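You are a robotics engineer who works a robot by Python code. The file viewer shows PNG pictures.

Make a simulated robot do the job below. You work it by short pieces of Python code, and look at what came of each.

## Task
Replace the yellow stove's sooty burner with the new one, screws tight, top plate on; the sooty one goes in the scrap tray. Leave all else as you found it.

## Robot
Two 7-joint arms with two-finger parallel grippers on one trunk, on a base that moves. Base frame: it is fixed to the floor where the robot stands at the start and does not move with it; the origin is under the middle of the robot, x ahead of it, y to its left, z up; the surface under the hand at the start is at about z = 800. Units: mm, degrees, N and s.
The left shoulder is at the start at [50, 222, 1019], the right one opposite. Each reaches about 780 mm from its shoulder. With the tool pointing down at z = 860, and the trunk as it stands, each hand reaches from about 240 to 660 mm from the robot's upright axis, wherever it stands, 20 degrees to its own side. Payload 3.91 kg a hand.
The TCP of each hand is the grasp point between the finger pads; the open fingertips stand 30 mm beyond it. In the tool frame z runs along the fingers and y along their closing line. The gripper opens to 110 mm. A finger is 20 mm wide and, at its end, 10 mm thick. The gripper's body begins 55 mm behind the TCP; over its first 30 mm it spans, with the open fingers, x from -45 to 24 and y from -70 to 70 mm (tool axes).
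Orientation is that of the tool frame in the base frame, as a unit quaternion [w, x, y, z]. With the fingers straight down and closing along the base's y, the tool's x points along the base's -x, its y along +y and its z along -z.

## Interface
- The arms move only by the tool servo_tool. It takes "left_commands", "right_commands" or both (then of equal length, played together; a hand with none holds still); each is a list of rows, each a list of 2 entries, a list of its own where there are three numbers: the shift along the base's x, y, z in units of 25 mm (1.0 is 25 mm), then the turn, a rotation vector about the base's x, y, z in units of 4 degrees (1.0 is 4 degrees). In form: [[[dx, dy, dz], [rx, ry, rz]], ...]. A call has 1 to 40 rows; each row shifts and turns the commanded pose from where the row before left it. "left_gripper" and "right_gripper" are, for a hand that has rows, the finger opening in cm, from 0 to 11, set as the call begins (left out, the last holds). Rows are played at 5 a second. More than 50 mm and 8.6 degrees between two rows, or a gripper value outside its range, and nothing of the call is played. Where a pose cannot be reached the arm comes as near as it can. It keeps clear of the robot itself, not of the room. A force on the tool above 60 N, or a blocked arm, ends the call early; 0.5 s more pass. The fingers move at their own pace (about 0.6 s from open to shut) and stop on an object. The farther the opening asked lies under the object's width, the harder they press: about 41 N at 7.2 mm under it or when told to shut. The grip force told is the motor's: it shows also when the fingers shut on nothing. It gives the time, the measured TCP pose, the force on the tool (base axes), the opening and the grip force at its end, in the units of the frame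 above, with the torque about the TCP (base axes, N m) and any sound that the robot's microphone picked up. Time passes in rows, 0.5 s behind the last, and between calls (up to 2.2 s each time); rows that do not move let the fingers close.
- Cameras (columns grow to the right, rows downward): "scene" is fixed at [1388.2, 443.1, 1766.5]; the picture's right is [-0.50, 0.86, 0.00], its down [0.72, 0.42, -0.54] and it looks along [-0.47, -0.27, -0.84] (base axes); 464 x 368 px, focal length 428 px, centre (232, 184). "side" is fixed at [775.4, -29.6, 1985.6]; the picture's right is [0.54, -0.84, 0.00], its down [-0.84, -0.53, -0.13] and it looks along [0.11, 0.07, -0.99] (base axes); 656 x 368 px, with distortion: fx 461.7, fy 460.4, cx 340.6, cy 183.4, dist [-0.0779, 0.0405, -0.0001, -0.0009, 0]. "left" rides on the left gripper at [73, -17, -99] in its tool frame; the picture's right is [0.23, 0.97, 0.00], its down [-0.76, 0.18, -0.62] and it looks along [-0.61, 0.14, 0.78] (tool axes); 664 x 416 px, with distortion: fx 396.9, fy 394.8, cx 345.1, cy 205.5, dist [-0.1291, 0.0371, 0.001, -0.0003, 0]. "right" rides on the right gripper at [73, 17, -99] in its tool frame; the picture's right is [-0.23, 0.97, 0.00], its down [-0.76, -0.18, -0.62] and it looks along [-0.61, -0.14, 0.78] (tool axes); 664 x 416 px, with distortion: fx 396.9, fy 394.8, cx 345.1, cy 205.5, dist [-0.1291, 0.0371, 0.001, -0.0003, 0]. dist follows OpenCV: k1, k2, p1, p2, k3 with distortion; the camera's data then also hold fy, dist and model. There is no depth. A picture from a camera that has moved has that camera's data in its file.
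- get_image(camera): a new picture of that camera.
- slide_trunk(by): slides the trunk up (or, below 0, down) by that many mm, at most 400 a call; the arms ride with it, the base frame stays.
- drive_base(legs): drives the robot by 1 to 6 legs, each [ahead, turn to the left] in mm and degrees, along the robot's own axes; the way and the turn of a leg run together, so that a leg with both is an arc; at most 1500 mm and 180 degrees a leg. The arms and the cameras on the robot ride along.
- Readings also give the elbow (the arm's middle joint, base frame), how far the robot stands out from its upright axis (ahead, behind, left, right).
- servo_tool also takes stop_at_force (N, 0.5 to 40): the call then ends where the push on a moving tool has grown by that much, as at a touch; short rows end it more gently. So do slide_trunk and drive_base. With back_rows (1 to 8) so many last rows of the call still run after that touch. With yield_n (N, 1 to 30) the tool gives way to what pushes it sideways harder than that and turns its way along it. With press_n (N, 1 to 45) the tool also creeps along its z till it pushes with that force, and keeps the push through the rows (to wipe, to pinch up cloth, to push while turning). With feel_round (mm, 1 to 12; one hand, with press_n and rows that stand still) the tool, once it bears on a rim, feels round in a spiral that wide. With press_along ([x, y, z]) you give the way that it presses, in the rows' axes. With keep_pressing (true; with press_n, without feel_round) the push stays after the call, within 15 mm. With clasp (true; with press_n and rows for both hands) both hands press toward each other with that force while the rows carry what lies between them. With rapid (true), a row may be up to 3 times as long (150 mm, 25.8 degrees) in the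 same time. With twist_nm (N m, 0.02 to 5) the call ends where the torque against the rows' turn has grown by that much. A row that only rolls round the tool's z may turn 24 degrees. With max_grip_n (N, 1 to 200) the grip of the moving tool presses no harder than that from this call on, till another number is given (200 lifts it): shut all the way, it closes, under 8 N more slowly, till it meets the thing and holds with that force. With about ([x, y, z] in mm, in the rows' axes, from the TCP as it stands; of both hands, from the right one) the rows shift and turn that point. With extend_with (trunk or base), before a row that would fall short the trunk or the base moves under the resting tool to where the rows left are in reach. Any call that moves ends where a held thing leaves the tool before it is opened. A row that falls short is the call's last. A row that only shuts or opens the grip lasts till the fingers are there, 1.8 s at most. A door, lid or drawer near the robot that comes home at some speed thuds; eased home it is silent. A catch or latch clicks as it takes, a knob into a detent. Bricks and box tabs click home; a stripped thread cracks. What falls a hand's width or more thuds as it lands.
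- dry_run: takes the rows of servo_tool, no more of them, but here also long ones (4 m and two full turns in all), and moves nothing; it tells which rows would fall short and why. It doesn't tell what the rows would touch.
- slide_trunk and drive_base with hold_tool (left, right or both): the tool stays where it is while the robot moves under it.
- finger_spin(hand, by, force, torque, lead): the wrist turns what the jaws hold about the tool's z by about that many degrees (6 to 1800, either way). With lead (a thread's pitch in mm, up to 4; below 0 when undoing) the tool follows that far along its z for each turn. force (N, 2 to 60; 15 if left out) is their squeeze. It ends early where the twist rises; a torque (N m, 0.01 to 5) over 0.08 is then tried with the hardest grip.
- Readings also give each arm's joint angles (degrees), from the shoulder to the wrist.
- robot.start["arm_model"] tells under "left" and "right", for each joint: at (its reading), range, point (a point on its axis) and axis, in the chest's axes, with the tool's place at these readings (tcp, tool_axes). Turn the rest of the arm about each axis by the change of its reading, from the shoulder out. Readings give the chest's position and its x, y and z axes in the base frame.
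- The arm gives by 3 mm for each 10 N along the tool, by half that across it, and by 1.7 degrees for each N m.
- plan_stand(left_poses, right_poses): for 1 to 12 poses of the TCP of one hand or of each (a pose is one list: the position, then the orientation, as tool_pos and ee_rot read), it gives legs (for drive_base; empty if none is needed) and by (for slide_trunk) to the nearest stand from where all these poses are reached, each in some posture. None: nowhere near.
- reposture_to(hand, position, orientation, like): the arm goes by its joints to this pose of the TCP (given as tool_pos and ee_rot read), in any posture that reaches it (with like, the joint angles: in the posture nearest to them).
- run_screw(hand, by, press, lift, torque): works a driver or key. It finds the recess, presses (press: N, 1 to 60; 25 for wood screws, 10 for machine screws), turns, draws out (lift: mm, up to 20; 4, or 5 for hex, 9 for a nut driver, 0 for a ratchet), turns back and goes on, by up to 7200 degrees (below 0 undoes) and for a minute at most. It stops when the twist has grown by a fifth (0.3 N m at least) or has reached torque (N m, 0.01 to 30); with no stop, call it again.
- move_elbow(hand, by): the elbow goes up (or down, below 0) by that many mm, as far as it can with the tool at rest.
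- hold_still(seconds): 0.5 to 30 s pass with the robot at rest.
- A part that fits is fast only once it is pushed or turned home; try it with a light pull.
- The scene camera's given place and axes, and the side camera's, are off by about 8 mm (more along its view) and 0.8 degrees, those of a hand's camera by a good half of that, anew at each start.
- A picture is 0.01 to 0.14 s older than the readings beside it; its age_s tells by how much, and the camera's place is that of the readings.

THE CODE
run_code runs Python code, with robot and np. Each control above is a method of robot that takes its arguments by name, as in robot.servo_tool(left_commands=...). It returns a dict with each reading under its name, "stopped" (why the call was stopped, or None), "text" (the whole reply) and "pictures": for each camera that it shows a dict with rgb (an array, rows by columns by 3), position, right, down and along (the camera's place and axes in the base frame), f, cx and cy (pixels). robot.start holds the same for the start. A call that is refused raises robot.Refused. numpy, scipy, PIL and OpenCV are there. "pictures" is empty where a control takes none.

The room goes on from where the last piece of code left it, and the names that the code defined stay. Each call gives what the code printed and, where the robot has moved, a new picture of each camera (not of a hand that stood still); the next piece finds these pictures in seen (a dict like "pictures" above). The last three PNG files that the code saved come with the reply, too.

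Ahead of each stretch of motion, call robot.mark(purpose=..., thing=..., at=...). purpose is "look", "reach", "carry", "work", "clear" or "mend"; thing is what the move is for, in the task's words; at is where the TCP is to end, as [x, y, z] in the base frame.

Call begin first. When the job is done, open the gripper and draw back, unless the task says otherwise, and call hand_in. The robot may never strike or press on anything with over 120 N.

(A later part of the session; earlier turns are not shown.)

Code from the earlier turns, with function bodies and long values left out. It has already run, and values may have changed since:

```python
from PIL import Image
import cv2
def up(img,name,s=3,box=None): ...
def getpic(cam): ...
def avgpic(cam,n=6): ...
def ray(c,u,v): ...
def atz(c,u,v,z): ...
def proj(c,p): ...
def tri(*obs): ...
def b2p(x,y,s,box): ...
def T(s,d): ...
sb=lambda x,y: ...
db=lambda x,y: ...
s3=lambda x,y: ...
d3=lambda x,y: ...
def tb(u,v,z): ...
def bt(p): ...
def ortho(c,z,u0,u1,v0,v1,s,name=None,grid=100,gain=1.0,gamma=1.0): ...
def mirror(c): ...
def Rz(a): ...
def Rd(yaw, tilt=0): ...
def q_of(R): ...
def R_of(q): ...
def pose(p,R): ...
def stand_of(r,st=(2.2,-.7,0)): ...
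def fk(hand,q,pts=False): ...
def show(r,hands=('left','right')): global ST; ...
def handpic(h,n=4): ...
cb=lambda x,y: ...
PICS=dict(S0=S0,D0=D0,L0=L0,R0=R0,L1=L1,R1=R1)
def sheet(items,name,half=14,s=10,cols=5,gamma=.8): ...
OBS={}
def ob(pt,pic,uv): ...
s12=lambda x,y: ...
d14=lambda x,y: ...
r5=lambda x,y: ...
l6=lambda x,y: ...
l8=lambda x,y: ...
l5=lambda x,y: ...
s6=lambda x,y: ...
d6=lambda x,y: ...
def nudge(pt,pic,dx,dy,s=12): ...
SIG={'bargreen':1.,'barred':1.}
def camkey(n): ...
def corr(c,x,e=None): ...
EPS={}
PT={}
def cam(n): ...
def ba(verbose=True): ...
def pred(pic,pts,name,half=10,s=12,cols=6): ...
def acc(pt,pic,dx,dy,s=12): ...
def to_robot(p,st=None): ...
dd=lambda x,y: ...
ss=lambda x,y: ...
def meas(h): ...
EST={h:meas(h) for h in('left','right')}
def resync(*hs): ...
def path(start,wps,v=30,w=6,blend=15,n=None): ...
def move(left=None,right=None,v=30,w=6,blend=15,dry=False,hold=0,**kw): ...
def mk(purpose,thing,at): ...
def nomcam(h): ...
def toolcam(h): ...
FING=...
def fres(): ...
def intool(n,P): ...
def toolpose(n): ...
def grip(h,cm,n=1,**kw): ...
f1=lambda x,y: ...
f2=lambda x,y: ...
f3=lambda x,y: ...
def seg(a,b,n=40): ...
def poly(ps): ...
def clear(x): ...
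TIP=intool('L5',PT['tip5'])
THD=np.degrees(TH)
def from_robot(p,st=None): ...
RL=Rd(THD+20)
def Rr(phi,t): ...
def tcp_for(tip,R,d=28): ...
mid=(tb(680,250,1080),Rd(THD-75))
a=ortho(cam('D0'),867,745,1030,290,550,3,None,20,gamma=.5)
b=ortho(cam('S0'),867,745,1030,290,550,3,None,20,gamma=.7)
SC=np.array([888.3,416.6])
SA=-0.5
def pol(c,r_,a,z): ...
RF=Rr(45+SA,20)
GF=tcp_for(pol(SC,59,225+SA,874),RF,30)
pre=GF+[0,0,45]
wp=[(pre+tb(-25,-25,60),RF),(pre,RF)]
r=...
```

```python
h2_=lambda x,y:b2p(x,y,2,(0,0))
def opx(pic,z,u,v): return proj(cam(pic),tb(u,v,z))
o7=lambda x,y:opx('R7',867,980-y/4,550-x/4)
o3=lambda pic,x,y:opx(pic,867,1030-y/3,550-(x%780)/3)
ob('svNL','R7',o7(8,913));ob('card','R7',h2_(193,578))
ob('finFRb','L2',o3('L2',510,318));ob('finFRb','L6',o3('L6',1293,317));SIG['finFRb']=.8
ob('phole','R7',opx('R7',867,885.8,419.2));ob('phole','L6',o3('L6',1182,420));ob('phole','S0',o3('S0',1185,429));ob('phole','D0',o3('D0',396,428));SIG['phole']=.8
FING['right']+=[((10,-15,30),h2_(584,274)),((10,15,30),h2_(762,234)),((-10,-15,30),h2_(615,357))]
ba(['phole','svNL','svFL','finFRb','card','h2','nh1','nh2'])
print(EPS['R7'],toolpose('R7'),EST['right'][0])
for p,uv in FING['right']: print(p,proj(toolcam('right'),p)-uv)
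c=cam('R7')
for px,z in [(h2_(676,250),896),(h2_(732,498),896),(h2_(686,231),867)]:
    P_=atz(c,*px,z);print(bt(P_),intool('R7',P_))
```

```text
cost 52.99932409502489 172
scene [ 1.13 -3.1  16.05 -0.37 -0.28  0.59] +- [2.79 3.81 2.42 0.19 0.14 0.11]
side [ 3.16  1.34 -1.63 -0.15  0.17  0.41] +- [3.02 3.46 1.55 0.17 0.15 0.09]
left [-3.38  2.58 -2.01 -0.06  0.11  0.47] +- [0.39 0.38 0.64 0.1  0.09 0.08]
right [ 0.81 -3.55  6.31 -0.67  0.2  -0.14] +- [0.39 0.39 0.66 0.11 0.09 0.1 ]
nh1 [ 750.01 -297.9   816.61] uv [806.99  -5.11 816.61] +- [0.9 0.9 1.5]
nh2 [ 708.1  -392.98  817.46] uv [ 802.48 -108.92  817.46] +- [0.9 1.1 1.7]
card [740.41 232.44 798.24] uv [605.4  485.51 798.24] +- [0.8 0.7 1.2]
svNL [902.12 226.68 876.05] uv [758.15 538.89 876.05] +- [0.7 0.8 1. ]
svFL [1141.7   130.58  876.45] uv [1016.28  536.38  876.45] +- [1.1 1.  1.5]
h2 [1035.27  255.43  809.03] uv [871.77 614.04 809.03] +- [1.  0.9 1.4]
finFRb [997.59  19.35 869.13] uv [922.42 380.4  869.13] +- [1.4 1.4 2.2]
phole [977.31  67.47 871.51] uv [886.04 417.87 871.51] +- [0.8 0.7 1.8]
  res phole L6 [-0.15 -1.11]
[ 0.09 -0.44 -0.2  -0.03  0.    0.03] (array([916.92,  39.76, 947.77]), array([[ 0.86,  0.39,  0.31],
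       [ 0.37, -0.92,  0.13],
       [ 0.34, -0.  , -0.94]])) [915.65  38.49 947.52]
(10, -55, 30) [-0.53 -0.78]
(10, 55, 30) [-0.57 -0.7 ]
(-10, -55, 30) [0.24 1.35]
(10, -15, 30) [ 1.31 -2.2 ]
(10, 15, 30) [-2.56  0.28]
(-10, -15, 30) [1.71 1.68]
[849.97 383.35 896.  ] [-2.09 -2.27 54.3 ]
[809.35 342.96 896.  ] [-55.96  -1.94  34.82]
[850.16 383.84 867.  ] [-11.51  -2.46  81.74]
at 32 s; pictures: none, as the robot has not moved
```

```python
GF2=EST['right'][0]+RF[:,1]*-2.2+[0,0,-43]+tb(-1.5,-1.5,0)
mk('reach','top plate',GF2)
r=move(right=[(GF2,RF)],v=15,stop_at_force=8)
if not r['stopped']:
    r=grip('right',0,3);GF_MEAS=meas('right');GF_CMD=EST['right']
    PICS['R8']=handpic('right')
    mk('carry','top plate',GF2+[0,0,48])
    r=move(right=[(EST['right'][0]+[0,0,48],None)],v=10,stop_at_force=15)
    PICS['R9']=handpic('right');PICS['L9']=handpic('left');PICS['S9']=avgpic('scene',4)
    up(255*(np.vstack([PICS['R8']['rgb'],PICS['R9']['rgb']])/255)**.6,'a.png',1.6);up(255*(PICS['L9']['rgb']/255)**.6,'b.png',4,(0,0,300,200));up(PICS['S9']['rgb'],'c.png',6,(85,105,275,290))
```

```text
t 34.2 stopped: None
right pos [913.0, 40.5, 906.5] uv [835.92 369.38 906.5 ] z [0.3108, 0.1322, -0.9412] yaw -156.8 F [-0.1, -0.1, 0.8] T [0.03, 0.02, 0.03] w 30.0 g 0.1 q [83.4, -2.4, -101.8, 53.8, -93.3, 57.4, 13.6] elb [ 617.91  102.13 1150.9 ]
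base [361.9, 177.1, -21.5] chest [363.8, 176.3, 1188.4] {"right joints allow a turn about the tool's z of": [160.0, -180.0], 'stops so far': 1}
  err right [0.15 0.84 1.98] [-0.15  0.22 -0.02]
t 35.1 stopped: None
right pos [913.2, 40.5, 906.5] uv [836.11 369.45 906.5 ] z [0.3143, 0.1345, -0.9398] yaw -156.9 F [0.5, -0.7, 0.4] T [-0.03, -0.03, -0.08] w 3.8 g 41.3 q [83.4, -2.5, -101.9, 53.7, -93.3, 57.4, 13.7] elb [ 617.91  102.13 1150.9 ]
base [361.9, 177.1, -21.5] chest [363.7, 176.3, 1188.4] {'left_mean force': [0.04, -0.16, -3.11], 'right_mean force': [0.07, -0.13, 0.32], "right joints allow a turn about the tool's z of": [160.0, -180.0], 'stops so far': 1}
t 37.6 stopped: None
right pos [913.7, 39.4, 954.9] uv [836.97 368.61 954.9 ] z [0.312, 0.1361, -0.9403] yaw -156.9 F [-0.8, 0.9, -4.5] T [-0.11, 0.25, -0.01] w 3.8 g 41.1 q [88.2, -0.8, -99.4, 57.1, -91.1, 61.8, 14.3] elb [ 618.43   91.17 1180.8 ]
base [361.9, 177.1, -21.5] chest [364.1, 176.2, 1188.4] {"right joints allow a turn about the tool's z of": [160.0, -180.0], 'stops so far': 1}
  err right [ 0.81 -0.51  1.78] [ 0.16  0.09 -0.09]
at 38 s; pictures: scene, right, side, a.png, b.png, c.png
```

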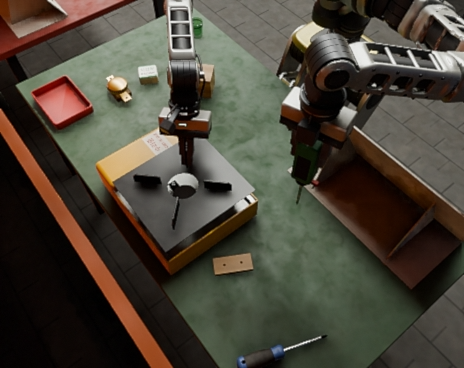

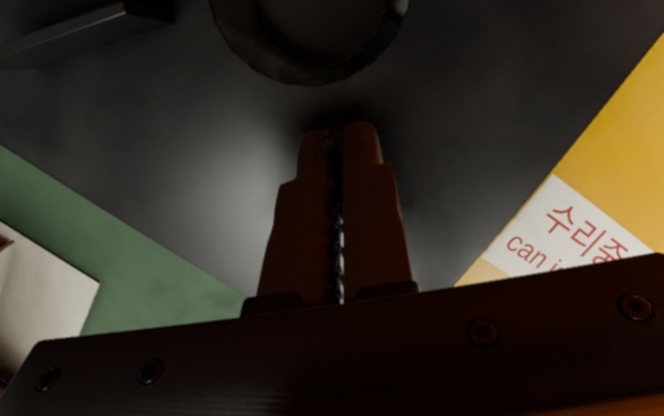

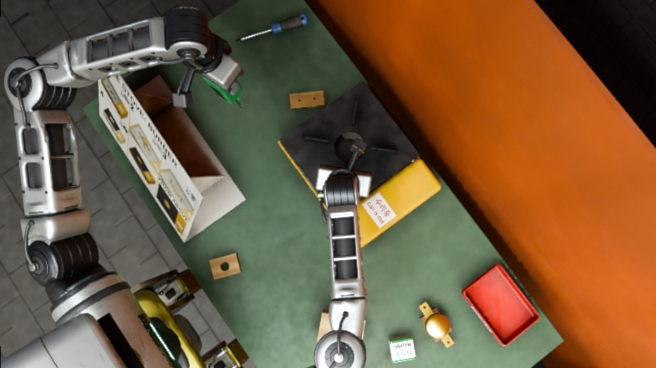

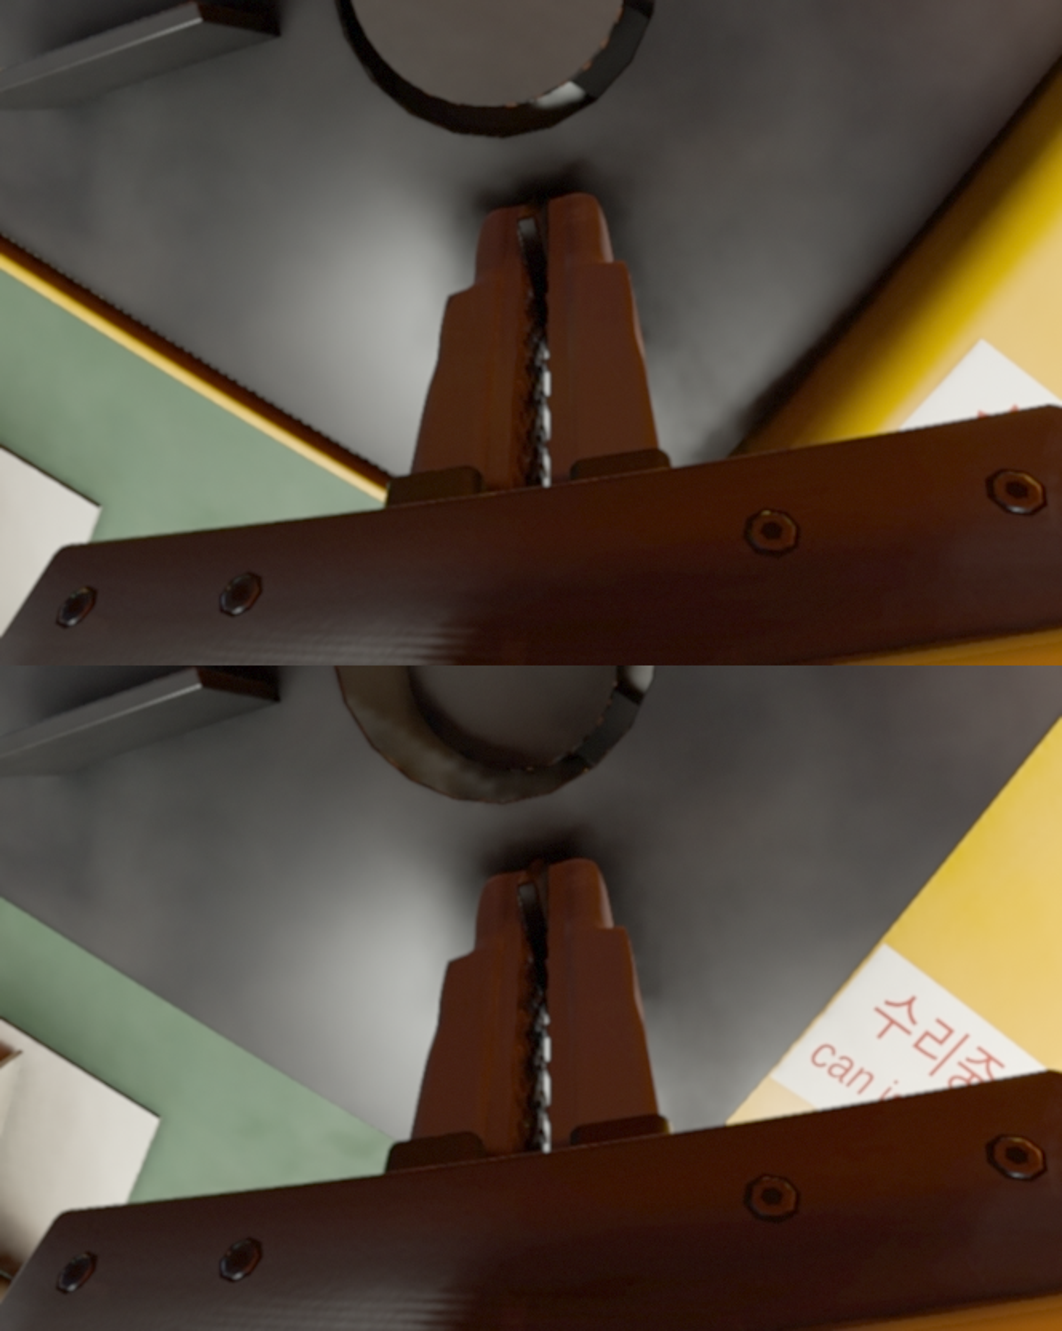

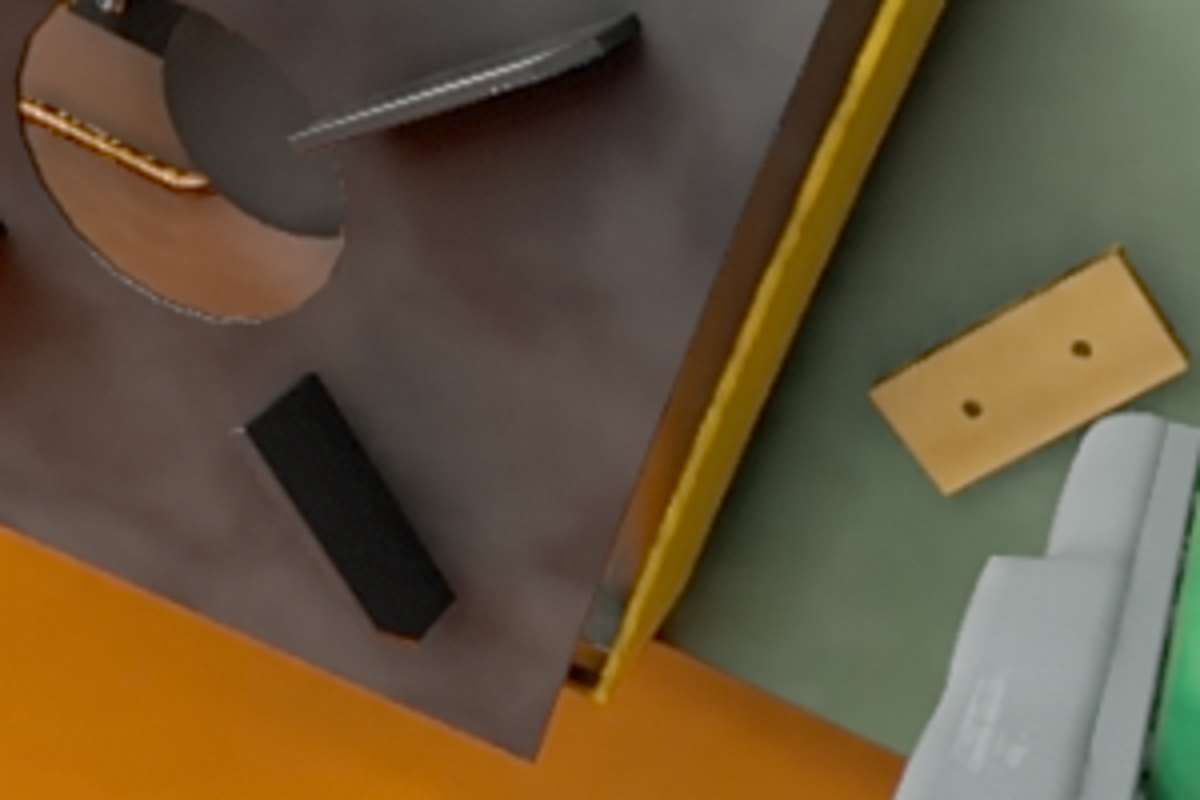

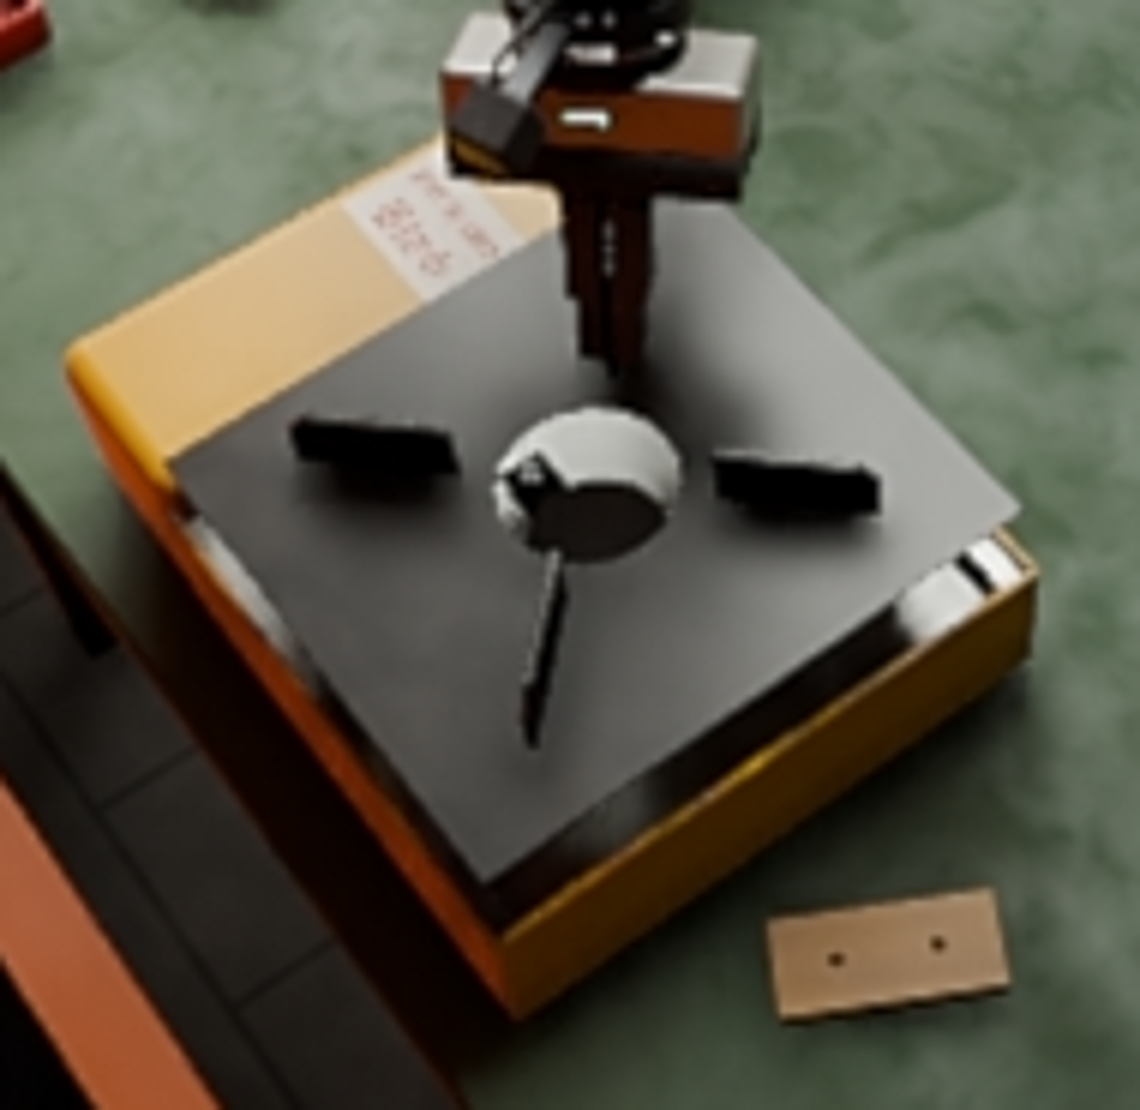

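```python
FLc=tri((cam('L9'),*b2p(535,763,4,(0,0))),(cam('S9'),*s6(484,882)));print(bt(FLc[0]),FLc[1])
for px in [(1022,511),(166,462)]: print(bt(atz(cam('S9'),*s6(*px),FLc[0][2]+1)))
obst=np.vstack([poly([bt(PT[k])[:2] for k in('stA','stB','stC','stD')]),poly([bt(PT[k])[:2] for k in('b1','b2','b3','b4')]),poly(np.array([(605.4,485.5),(405,486),(405,900),(605,900.)])),poly(np.array([(758,539),(755,208),(1013,205),(1016,536.)])),poly(np.array([(733,252),(733,262),(747,276),(747,238.)]))])
for a in range(62,88,3):
    best=max(((clear(np.array([u,v,a])),u,v) for u in range(590,630,1) for v in range(270,310,1)));print(a,np.round(best,1))
print('knob',tri((cam('L3'),*h2_(1183,68)),(cam('R6'),460,90),(cam('L2'),349.5,93)), bt(tri((cam('L3'),*h2_(1183,68)),(cam('R6'),460,90),(cam('L2'),349.5,93))[0]))
PC0=tb(886.5,417.6,869)
def plate_pose(c,a,dz):
    Rt=Rz(a-SA);return (tb(c[0],c[1],869+dz)+Rt@(GF_CMD[0]-PC0),Rt@GF_CMD[1])
wp=[plate_pose((800,365),18,58),plate_pose((690,315),52,55),plate_pose((609,286),75,35),plate_pose((609,286),75,8)]
r=move(right=wp+[plate_pose((609,286),75,-68)],dry=True)
```

```text
[1010.34  529.94  917.53] [0.5, 0.5]
[764.04 532.53 918.53]
[1007.77  304.86  918.53]
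62 [  2.6 595.  289. ]
65 [  4.8 596.  286. ]
68 [  6.9 598.  284. ]
71 [  7.7 601.  284. ]
74 [  8.3 604.  279. ]
77 [  9.2 609.  278. ]
80 [  7.8 613.  283. ]
83 [  5.5 618.  306. ]
86 [  2.8 618.  292. ]
knob (array([777.89, -27.45, 833.64]), [0.2, 0.6, 0.5]) [734.73 256.99 833.64]
dry 19 every row is in reach
at 38 s; pictures: scene, side
```

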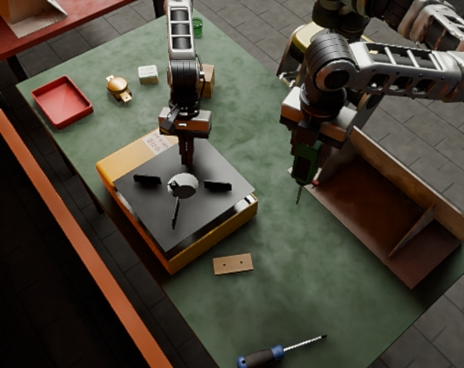

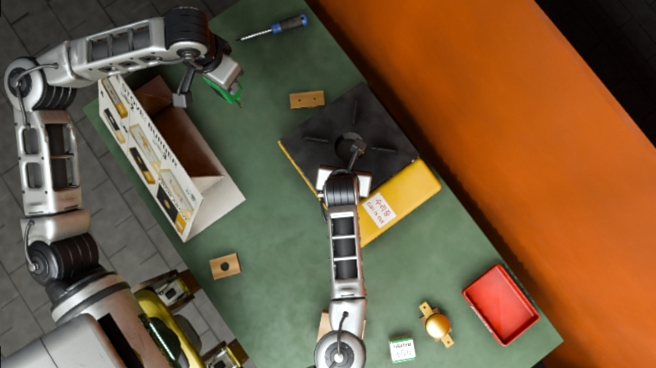

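```python
PC0=tb(886,418.4,869)
PSET=((608,281),76)
wp=[plate_pose((800,365),18,58),plate_pose((690,312),52,55),plate_pose(*PSET,40),plate_pose(*PSET,10)]
mk('carry','top plate',plate_pose(*PSET,-68)[0])
r=move(right=wp,v=26,w=6)
PICS['S10']=avgpic('scene',3);PICS['D10']=avgpic('side',3);PICS['R10']=handpic('right');PICS['L10']=handpic('left',6)
def overlay(n,lines,name,s=3,box=None,gamma=.7):
    c=cam(n);im=Image.fromarray((255*(np.clip(c['rgb'],0,255)/255)**gamma).astype(np.uint8));box=box or (0,0,im.width,im.height)
    im=im.crop(box);im=np.array(im.resize((int(im.width*s),int(im.height*s)),Image.BICUBIC))
    for L,col in lines:
        px=(np.atleast_2d(proj(c,L))+.5-np.array(box[:2]))*s-.5
        if len(px)==1: cv2.drawMarker(im,tuple(np.round(px[0]).astype(int).tolist()),col,cv2.MARKER_CROSS,11,1)
        else: cv2.polylines(im,[np.round(px*16).astype(np.int32)],False,col,1,cv2.LINE_AA,4)
    if name: Image.fromarray(im).save(name)
    return im
def rect(c,a,z,hu=123.2,hv=112.6):
    q=poly(np.array([(hu,hv),(-hu,hv),(-hu,-hv),(hu,-hv)]))@Rz(a)[:2,:2].T+np.array(c);return np.array([tb(x,y,z) for x,y in q])
ln=[(rect(*PSET,879.5),(0,255,255)),(rect(*PSET,800),(255,0,0))]
overlay('D10',ln,'a.png',4,(180,70,460,368));overlay('S10',ln,'b.png',4,(85,50,340,290));up(255*(PICS['L10']['rgb']/255)**.6,'c.png',5,(0,0,250,180))
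```

```text
t 41.6 stopped: None
right pos [681.8, -27.9, 915.5] uv [645.36 221.67 915.5 ] z [-0.0558, 0.3309, -0.942] yaw -80.4 F [0.3, 0.3, -3.6] T [-0.28, -0.05, 0.0] w 3.8 g 40.3 q [83.1, 36.9, -100.4, 107.0, -83.4, 65.7, -55.0] elb [ 569.79  -91.58 1158.5 ]
base [361.9, 177.1, -21.5] chest [363.6, 175.6, 1191.0] {"right joints allow a turn about the tool's z of": [230.0, -110.0], 'stops so far': 1}
  err right [1.04 0.49 0.38] [-0.31 -0.05 -0.07]
at 42 s; pictures: scene, right, side, a.png, b.png, c.png
```

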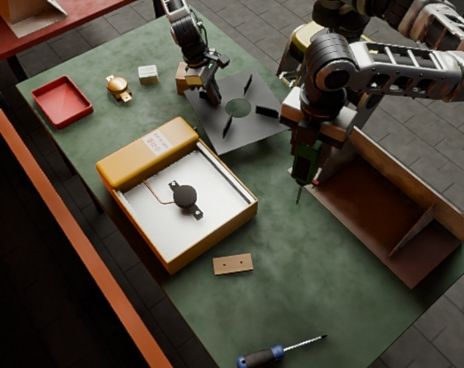

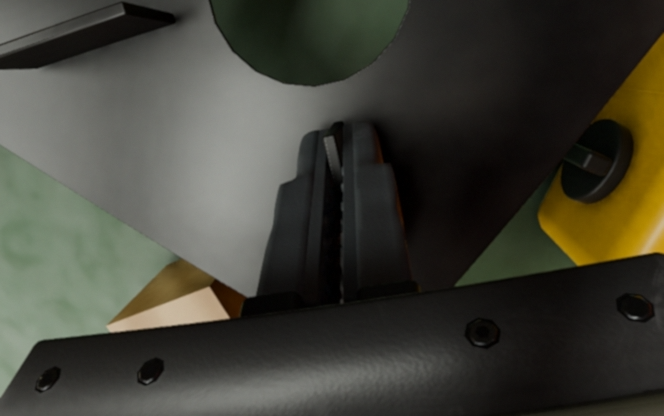

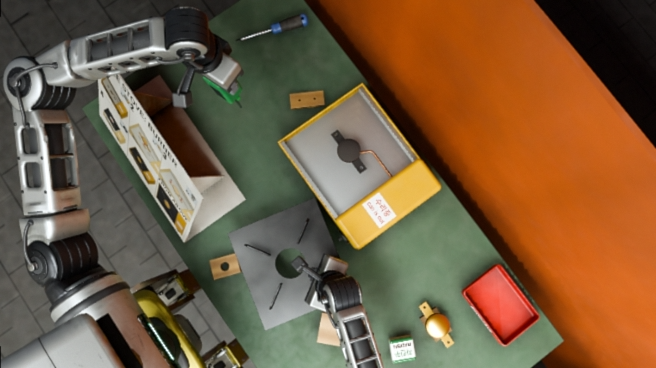

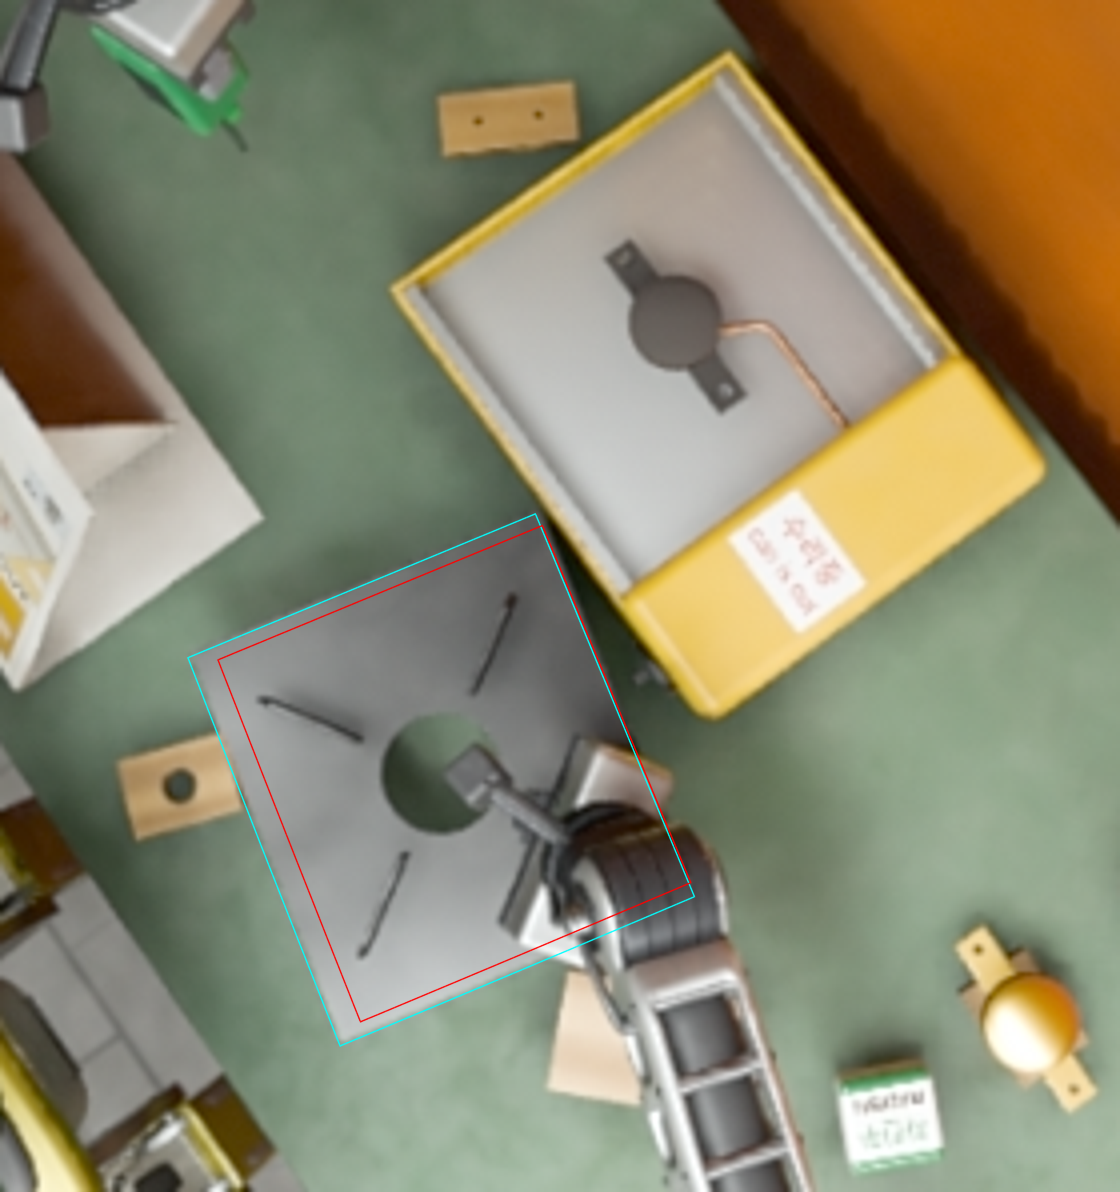

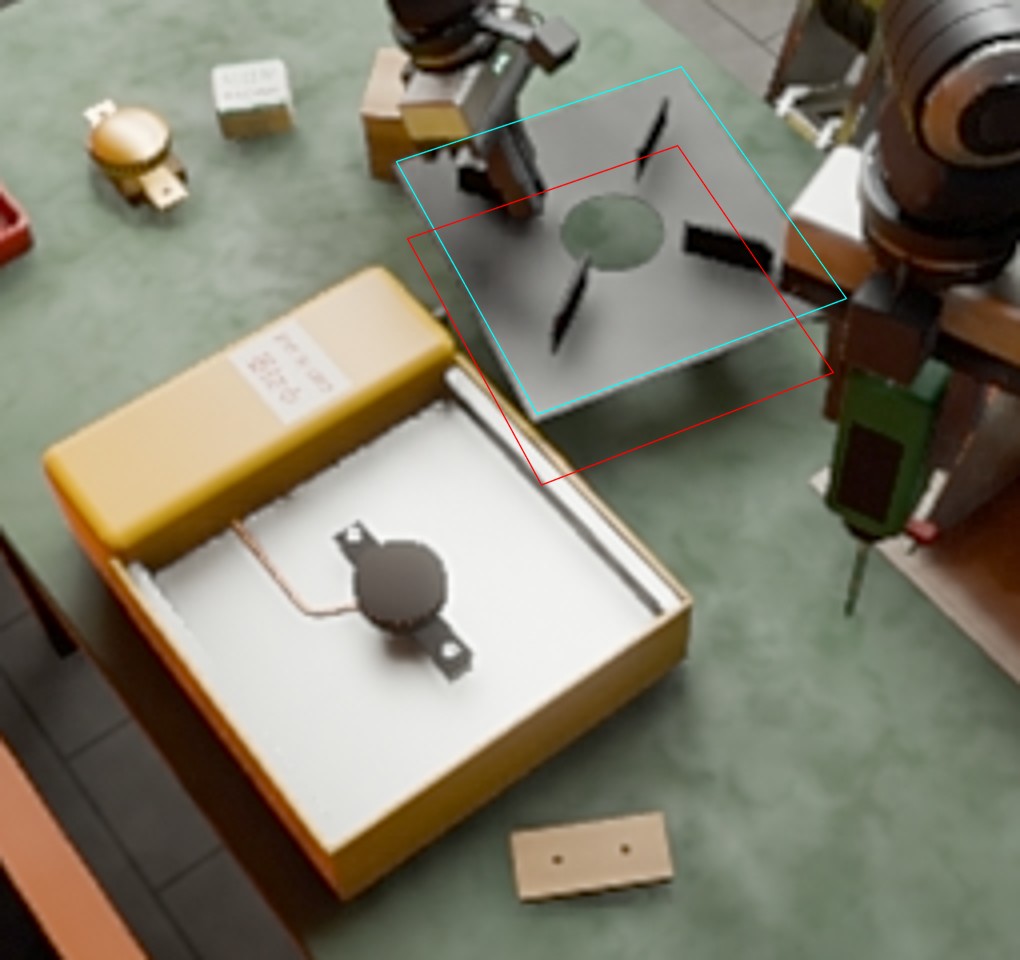

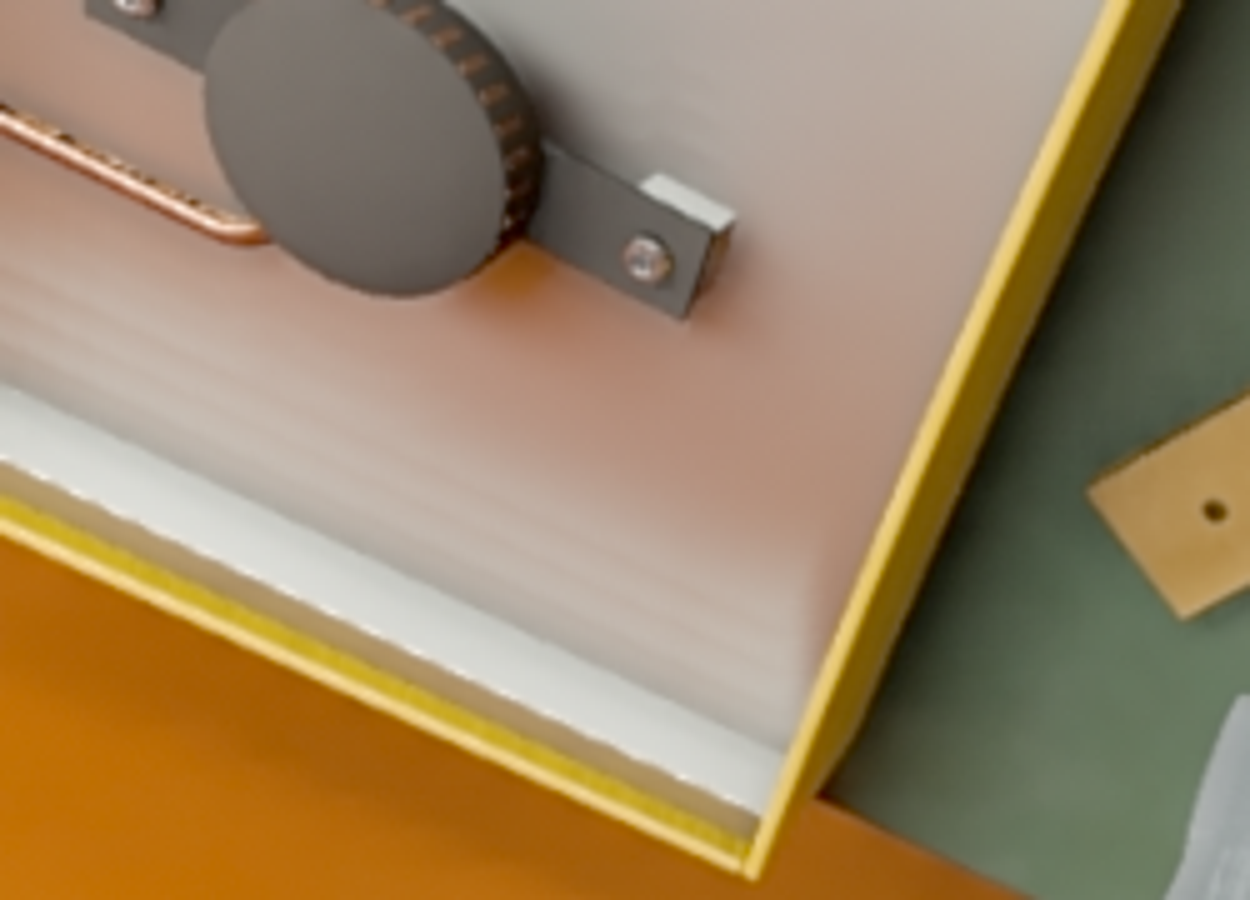

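```python
r=move(right=[(EST['right'][0]+[0,0,-83],None)],v=12,stop_at_force=4.5)
PICS['R11']=handpic('right');PICS['D11']=avgpic('side',3);PICS['S11']=avgpic('scene',3)
overlay('S11',ln[1:],'a.png',6,(150,30,320,190))
ob('sL','L10',b2p(646,260,5,(0,0)));ob('sL','S10',b2p(451,651,4,(85,50)));ob('sL','D10',b2p(625,261,4,(180,70)))
ob('sR','S10',b2p(354,534,4,(85,50)));ob('sR','D10',b2p(725,391,4,(180,70)))
for k in ('h1','h2','svFL'): ob(k,'L10',OBS[(k,'L6')])
ba(['sL','sR','h1','h2'])
a=ortho(cam('L10'),855,840,935,340,500,8,None,10,gamma=.7);b=ortho(cam('D10'),855,840,935,340,500,8,None,10,gamma=.7)
Image.fromarray(np.vstack([a,b])).save('b.png')
```

```text
t 45.6 stopped: stopped in row 9 (right hand): the force on the tool changed by as much as was asked; the commanded pose now lies on the row's line, as far along as the tool got
right pos [679.9, -27.2, 836.0] uv [643.34 221.63 836.  ] z [-0.0567, 0.3389, -0.9391] yaw -80.3 F [-0.6, -0.5, -1.7] T [-0.21, -0.12, 0.02] w 3.8 g 40.8 q [75.5, 34.1, -105.1, 100.3, -88.7, 58.1, -58.9] elb [ 567.72  -79.4  1119.7 ]
base [361.9, 177.1, -21.5] chest [364.4, 176.3, 1190.1] {"right joints allow a turn about the tool's z of": [230.0, -110.0], 'stops so far': 1, 'stopped in row 9 (right hand)': "the force on the tool changed by as much as was asked; the commanded pose now lies on the row's line, as far along as the tool got"}
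  err right [-1.17  1.04  3.77] [ 0.27 -0.01  0.03]
cost 54.77212711438219 182
scene [ 1.29 -3.2  15.74 -0.39 -0.29  0.59] +- [2.72 3.65 2.3  0.18 0.14 0.11]
side [ 3.22  0.83 -2.01 -0.17  0.18  0.42] +- [3.01 3.45 1.49 0.17 0.15 0.09]
left [-3.36  2.59 -2.03 -0.06  0.11  0.48] +- [0.39 0.38 0.63 0.1  0.09 0.08]
right [ 0.83 -3.56  6.32 -0.67  0.19 -0.12] +- [0.39 0.39 0.66 0.11 0.09 0.1 ]
h1 [1060.46  224.01  808.33] uv [906.65 593.92 808.33] +- [0.9 0.8 1.4]
h2 [1035.39  255.39  808.88] uv [871.89 614.05 808.88] +- [0.9 0.8 1.4]
sL [997.27 115.5  863.32] uv [887.19 469.87 863.32] +- [0.8 0.9 1.5]
sR [958.37  19.38 865.69] uv [885.87 366.19 865.69] +- [1. 1. 2.]
  res phole L6 [-0.14 -1.04]
at 46 s; pictures: scene, right, side, a.png, b.png
```

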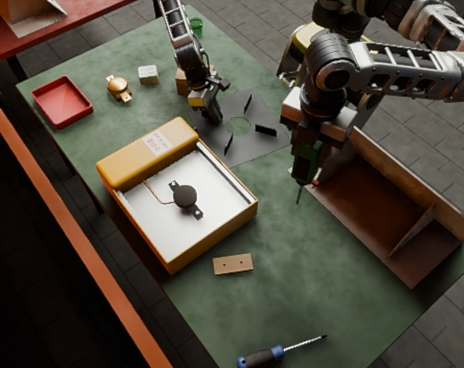

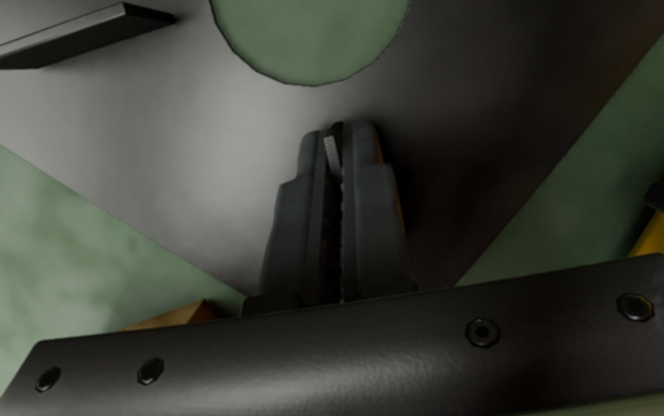

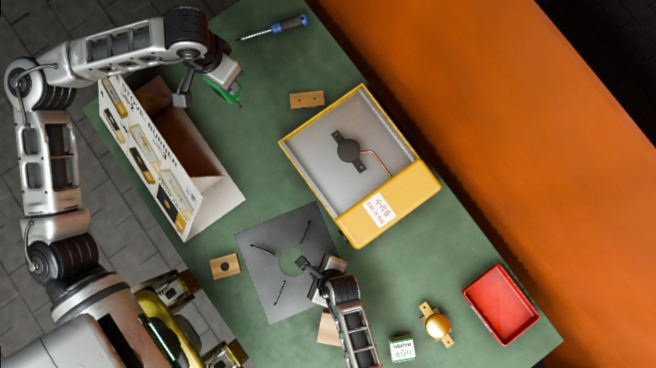

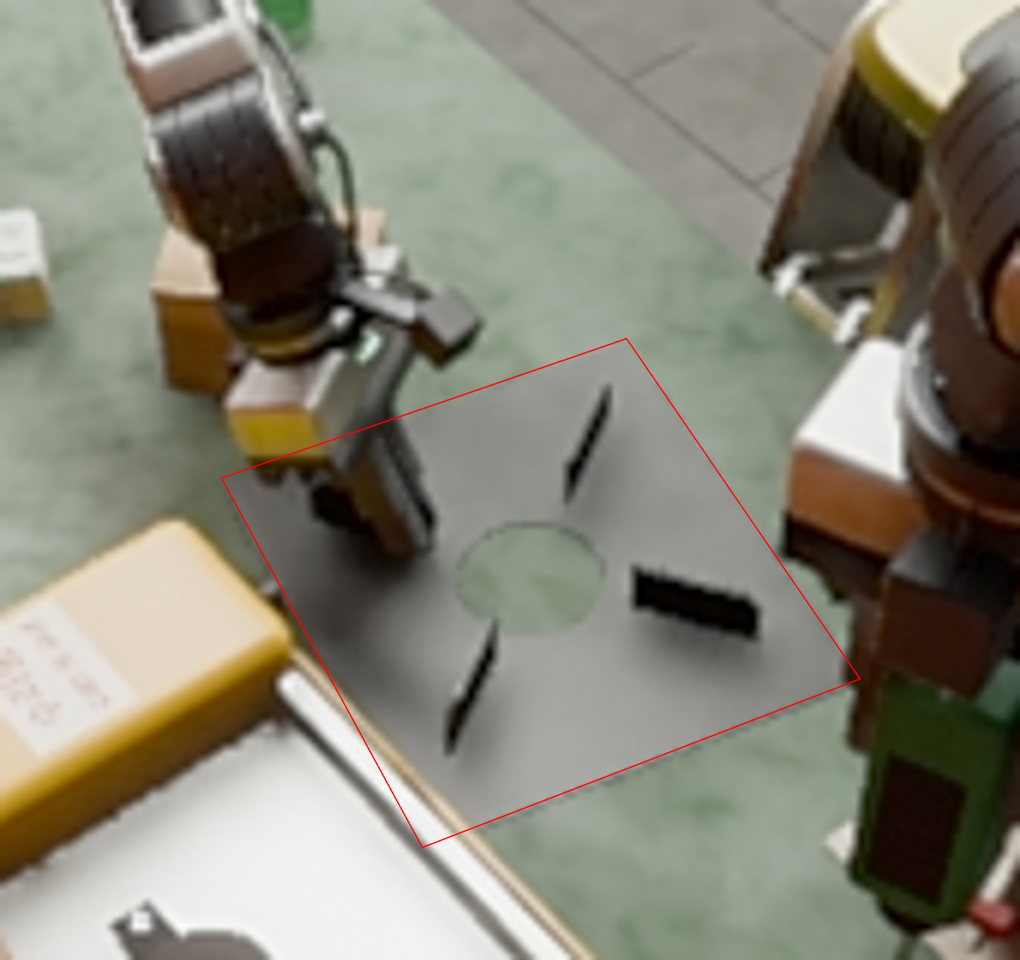

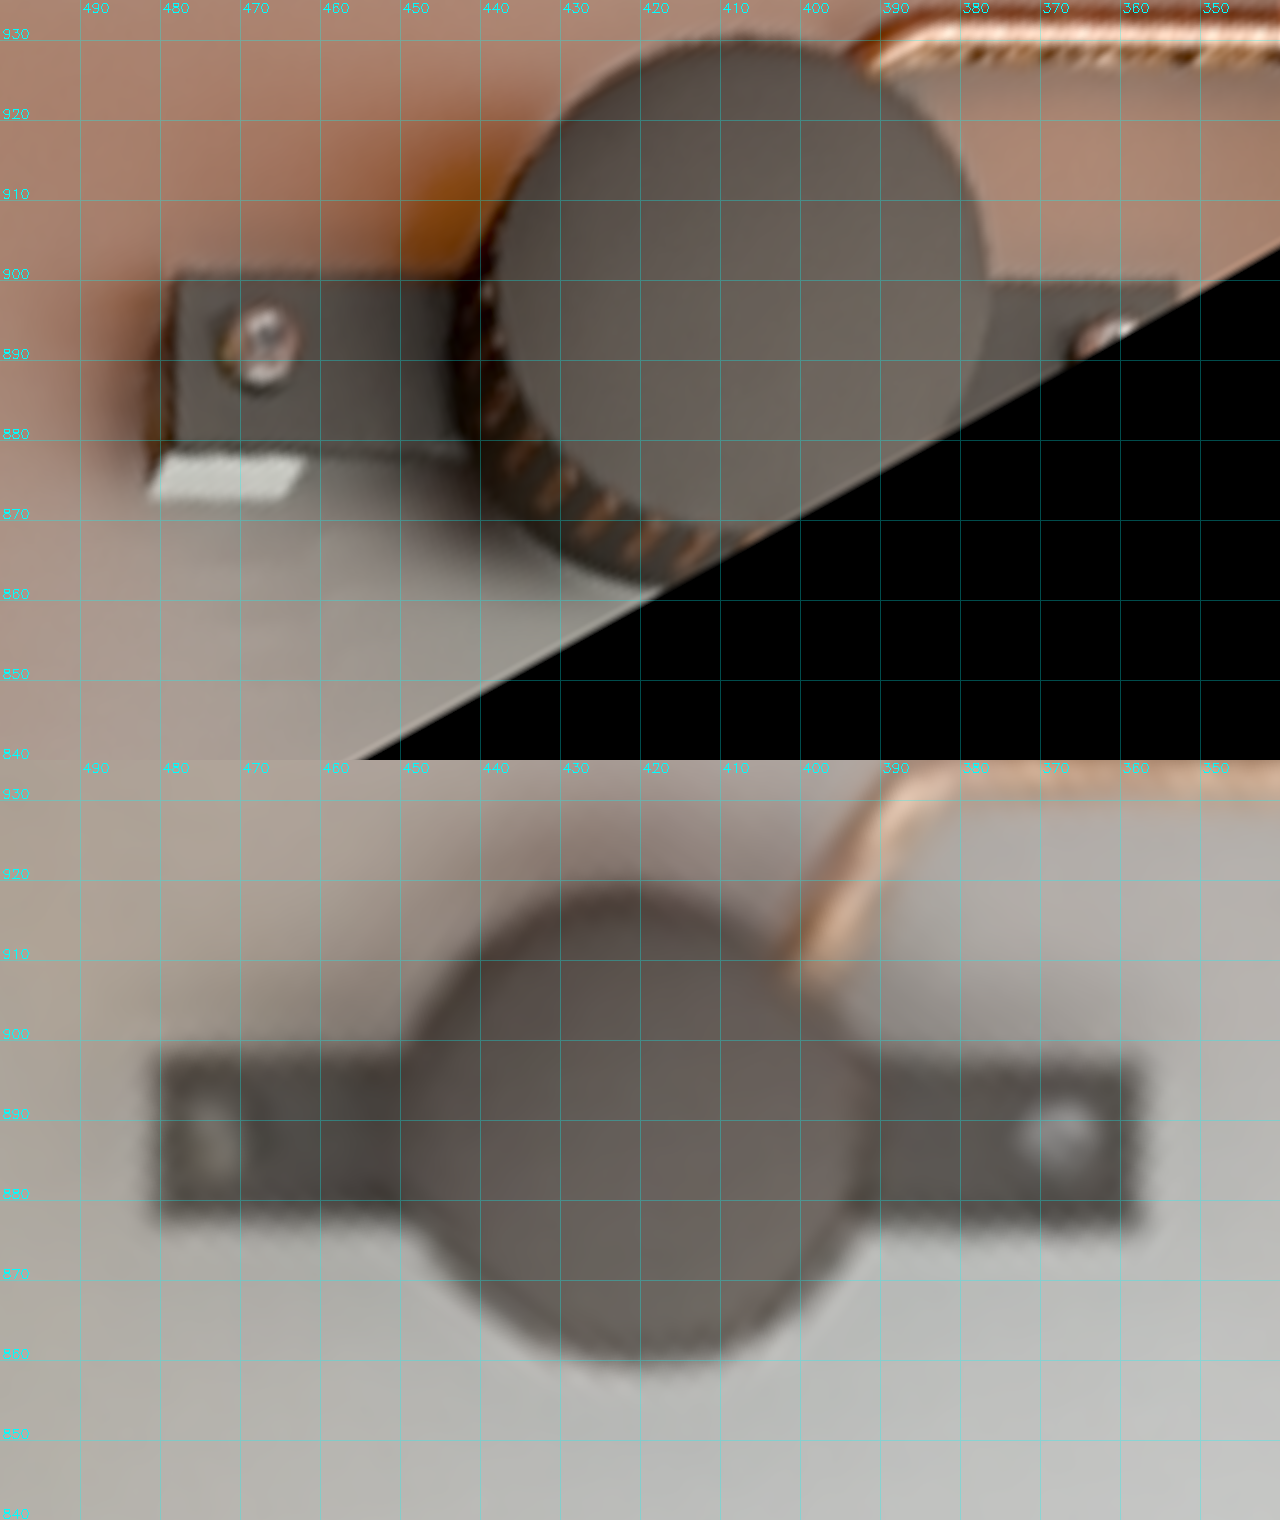

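```python
PLATE_DOWN=(toolpose('R11')[0],plate_pose(*PSET,0)[1]);print(PLATE_DOWN[0],meas('right')[0],plate_pose(*PSET,-70)[0])
RL=Rd(THD+35)
def ltcp(tip,R=None): 
    R=RL if R is None else R
    return np.array(tip)-R@TIP
RW=Rr(35,80);PW=tb(720,300,1035)
wr=[(EST['right'][0]+[0,0,75],None),(tb(675,250,1000),Rr(85,45)),(PW,RW)]
sL=tb(887.2,469.9,863.5);sR=tb(886.2,366,863.5)
wl=[(ltcp(sL+tb(-15,15,65)),RL),(ltcp(sL+[0,0,18]),RL)]
r=move(left=wl,right=wr,dry=True,w=7)
if 'every row' in r['text']:
    mk('clear','top plate',PW)
    r=grip('right',8.5,1)
    r=move(right=wr,w=7)
    mk('reach','left screw',ltcp(sL+[0,0,6]))
    r=move(left=wl)
    PICS['L12']=handpic('left');PICS['R12']=handpic('right');PICS['S12']=avgpic('scene',3)
    def tipw(n): p,R=toolpose(n);return p+R@TIP
    t=tipw('L12');print(bt(t))
    ln=[([t],(255,0,0)),([sL],(0,255,255)),([sR],(0,255,255))]
    overlay('L12',ln,'a.png',8,(280,0,420,80));overlay('R12',ln,'b.png',5,(200,100,480,280))
```

```text
[679.69 -26.37 836.52] [679.9 -27.2 836. ] [680.76 -28.39 835.12]
dry 20 every row is in reach
t 46.4 stopped: None
right pos [680.0, -26.9, 836.3] uv [643.32 221.95 836.3 ] z [-0.0551, 0.338, -0.9395] yaw -80.4 F [0.6, 0.3, -0.1] T [-0.01, -0.01, 0.0] w 84.2 g 0.2 q [75.5, 34.1, -105.1, 100.4, -88.9, 58.1, -58.7] elb [ 570.82  -79.37 1121.9 ]
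base [361.9, 177.1, -21.5] chest [364.4, 176.4, 1190.2] {'left_mean force': [0.07, 0.17, -2.94], 'right_mean force': [0.12, -0.09, -0.6], "right joints allow a turn about the tool's z of": [230.0, -110.0], 'stops so far': 1}
t 52.0 stopped: None
right pos [780.4, 18.1, 1037.9] uv [ 720.52  300.34 1037.9 ] z [0.9565, 0.2316, -0.1773] yaw -166.4 F [-0.4, -0.4, 0.0] T [-0.02, 0.0, -0.03] w 84.2 g 0.0 q [109.1, 19.3, -136.9, 127.0, -17.0, -67.2, -47.8] elb [ 596.68  -14.66 1270.3 ]
base [361.9, 177.1, -21.5] chest [364.3, 176.3, 1190.4] {"right joints allow a turn about the tool's z of": [350.0, -140.0], 'stops so far': 1}
  err right [0.61 0.13 2.9 ] [-0.06  0.2  -0.08]
t 54.8 stopped: None
left pos [998.4, 115.8, 1079.9] uv [ 888.14  470.56 1079.9 ] z [-0.004, -0.0005, -1.0] yaw 13.8 F [0.4, -0.2, -2.8] T [0.02, 0.01, -0.01] w 41.7 g 41.0 q [100.6, 13.6, -98.1, 36.4, -79.3, 95.2, -121.7] elb [ 617.13  563.03 1239.2 ]
base [361.9, 177.1, -21.5] chest [364.4, 176.3, 1190.4] {"left joints allow a turn about the tool's z of": [50.0, -290.0], 'stops so far': 1}
  err left [ 0.95 -0.54  0.05] [-0.03  0.23  0.08]
[887.65 470.05 881.17]
at 55 s; pictures: scene, right, left, side, a.png, b.png
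```

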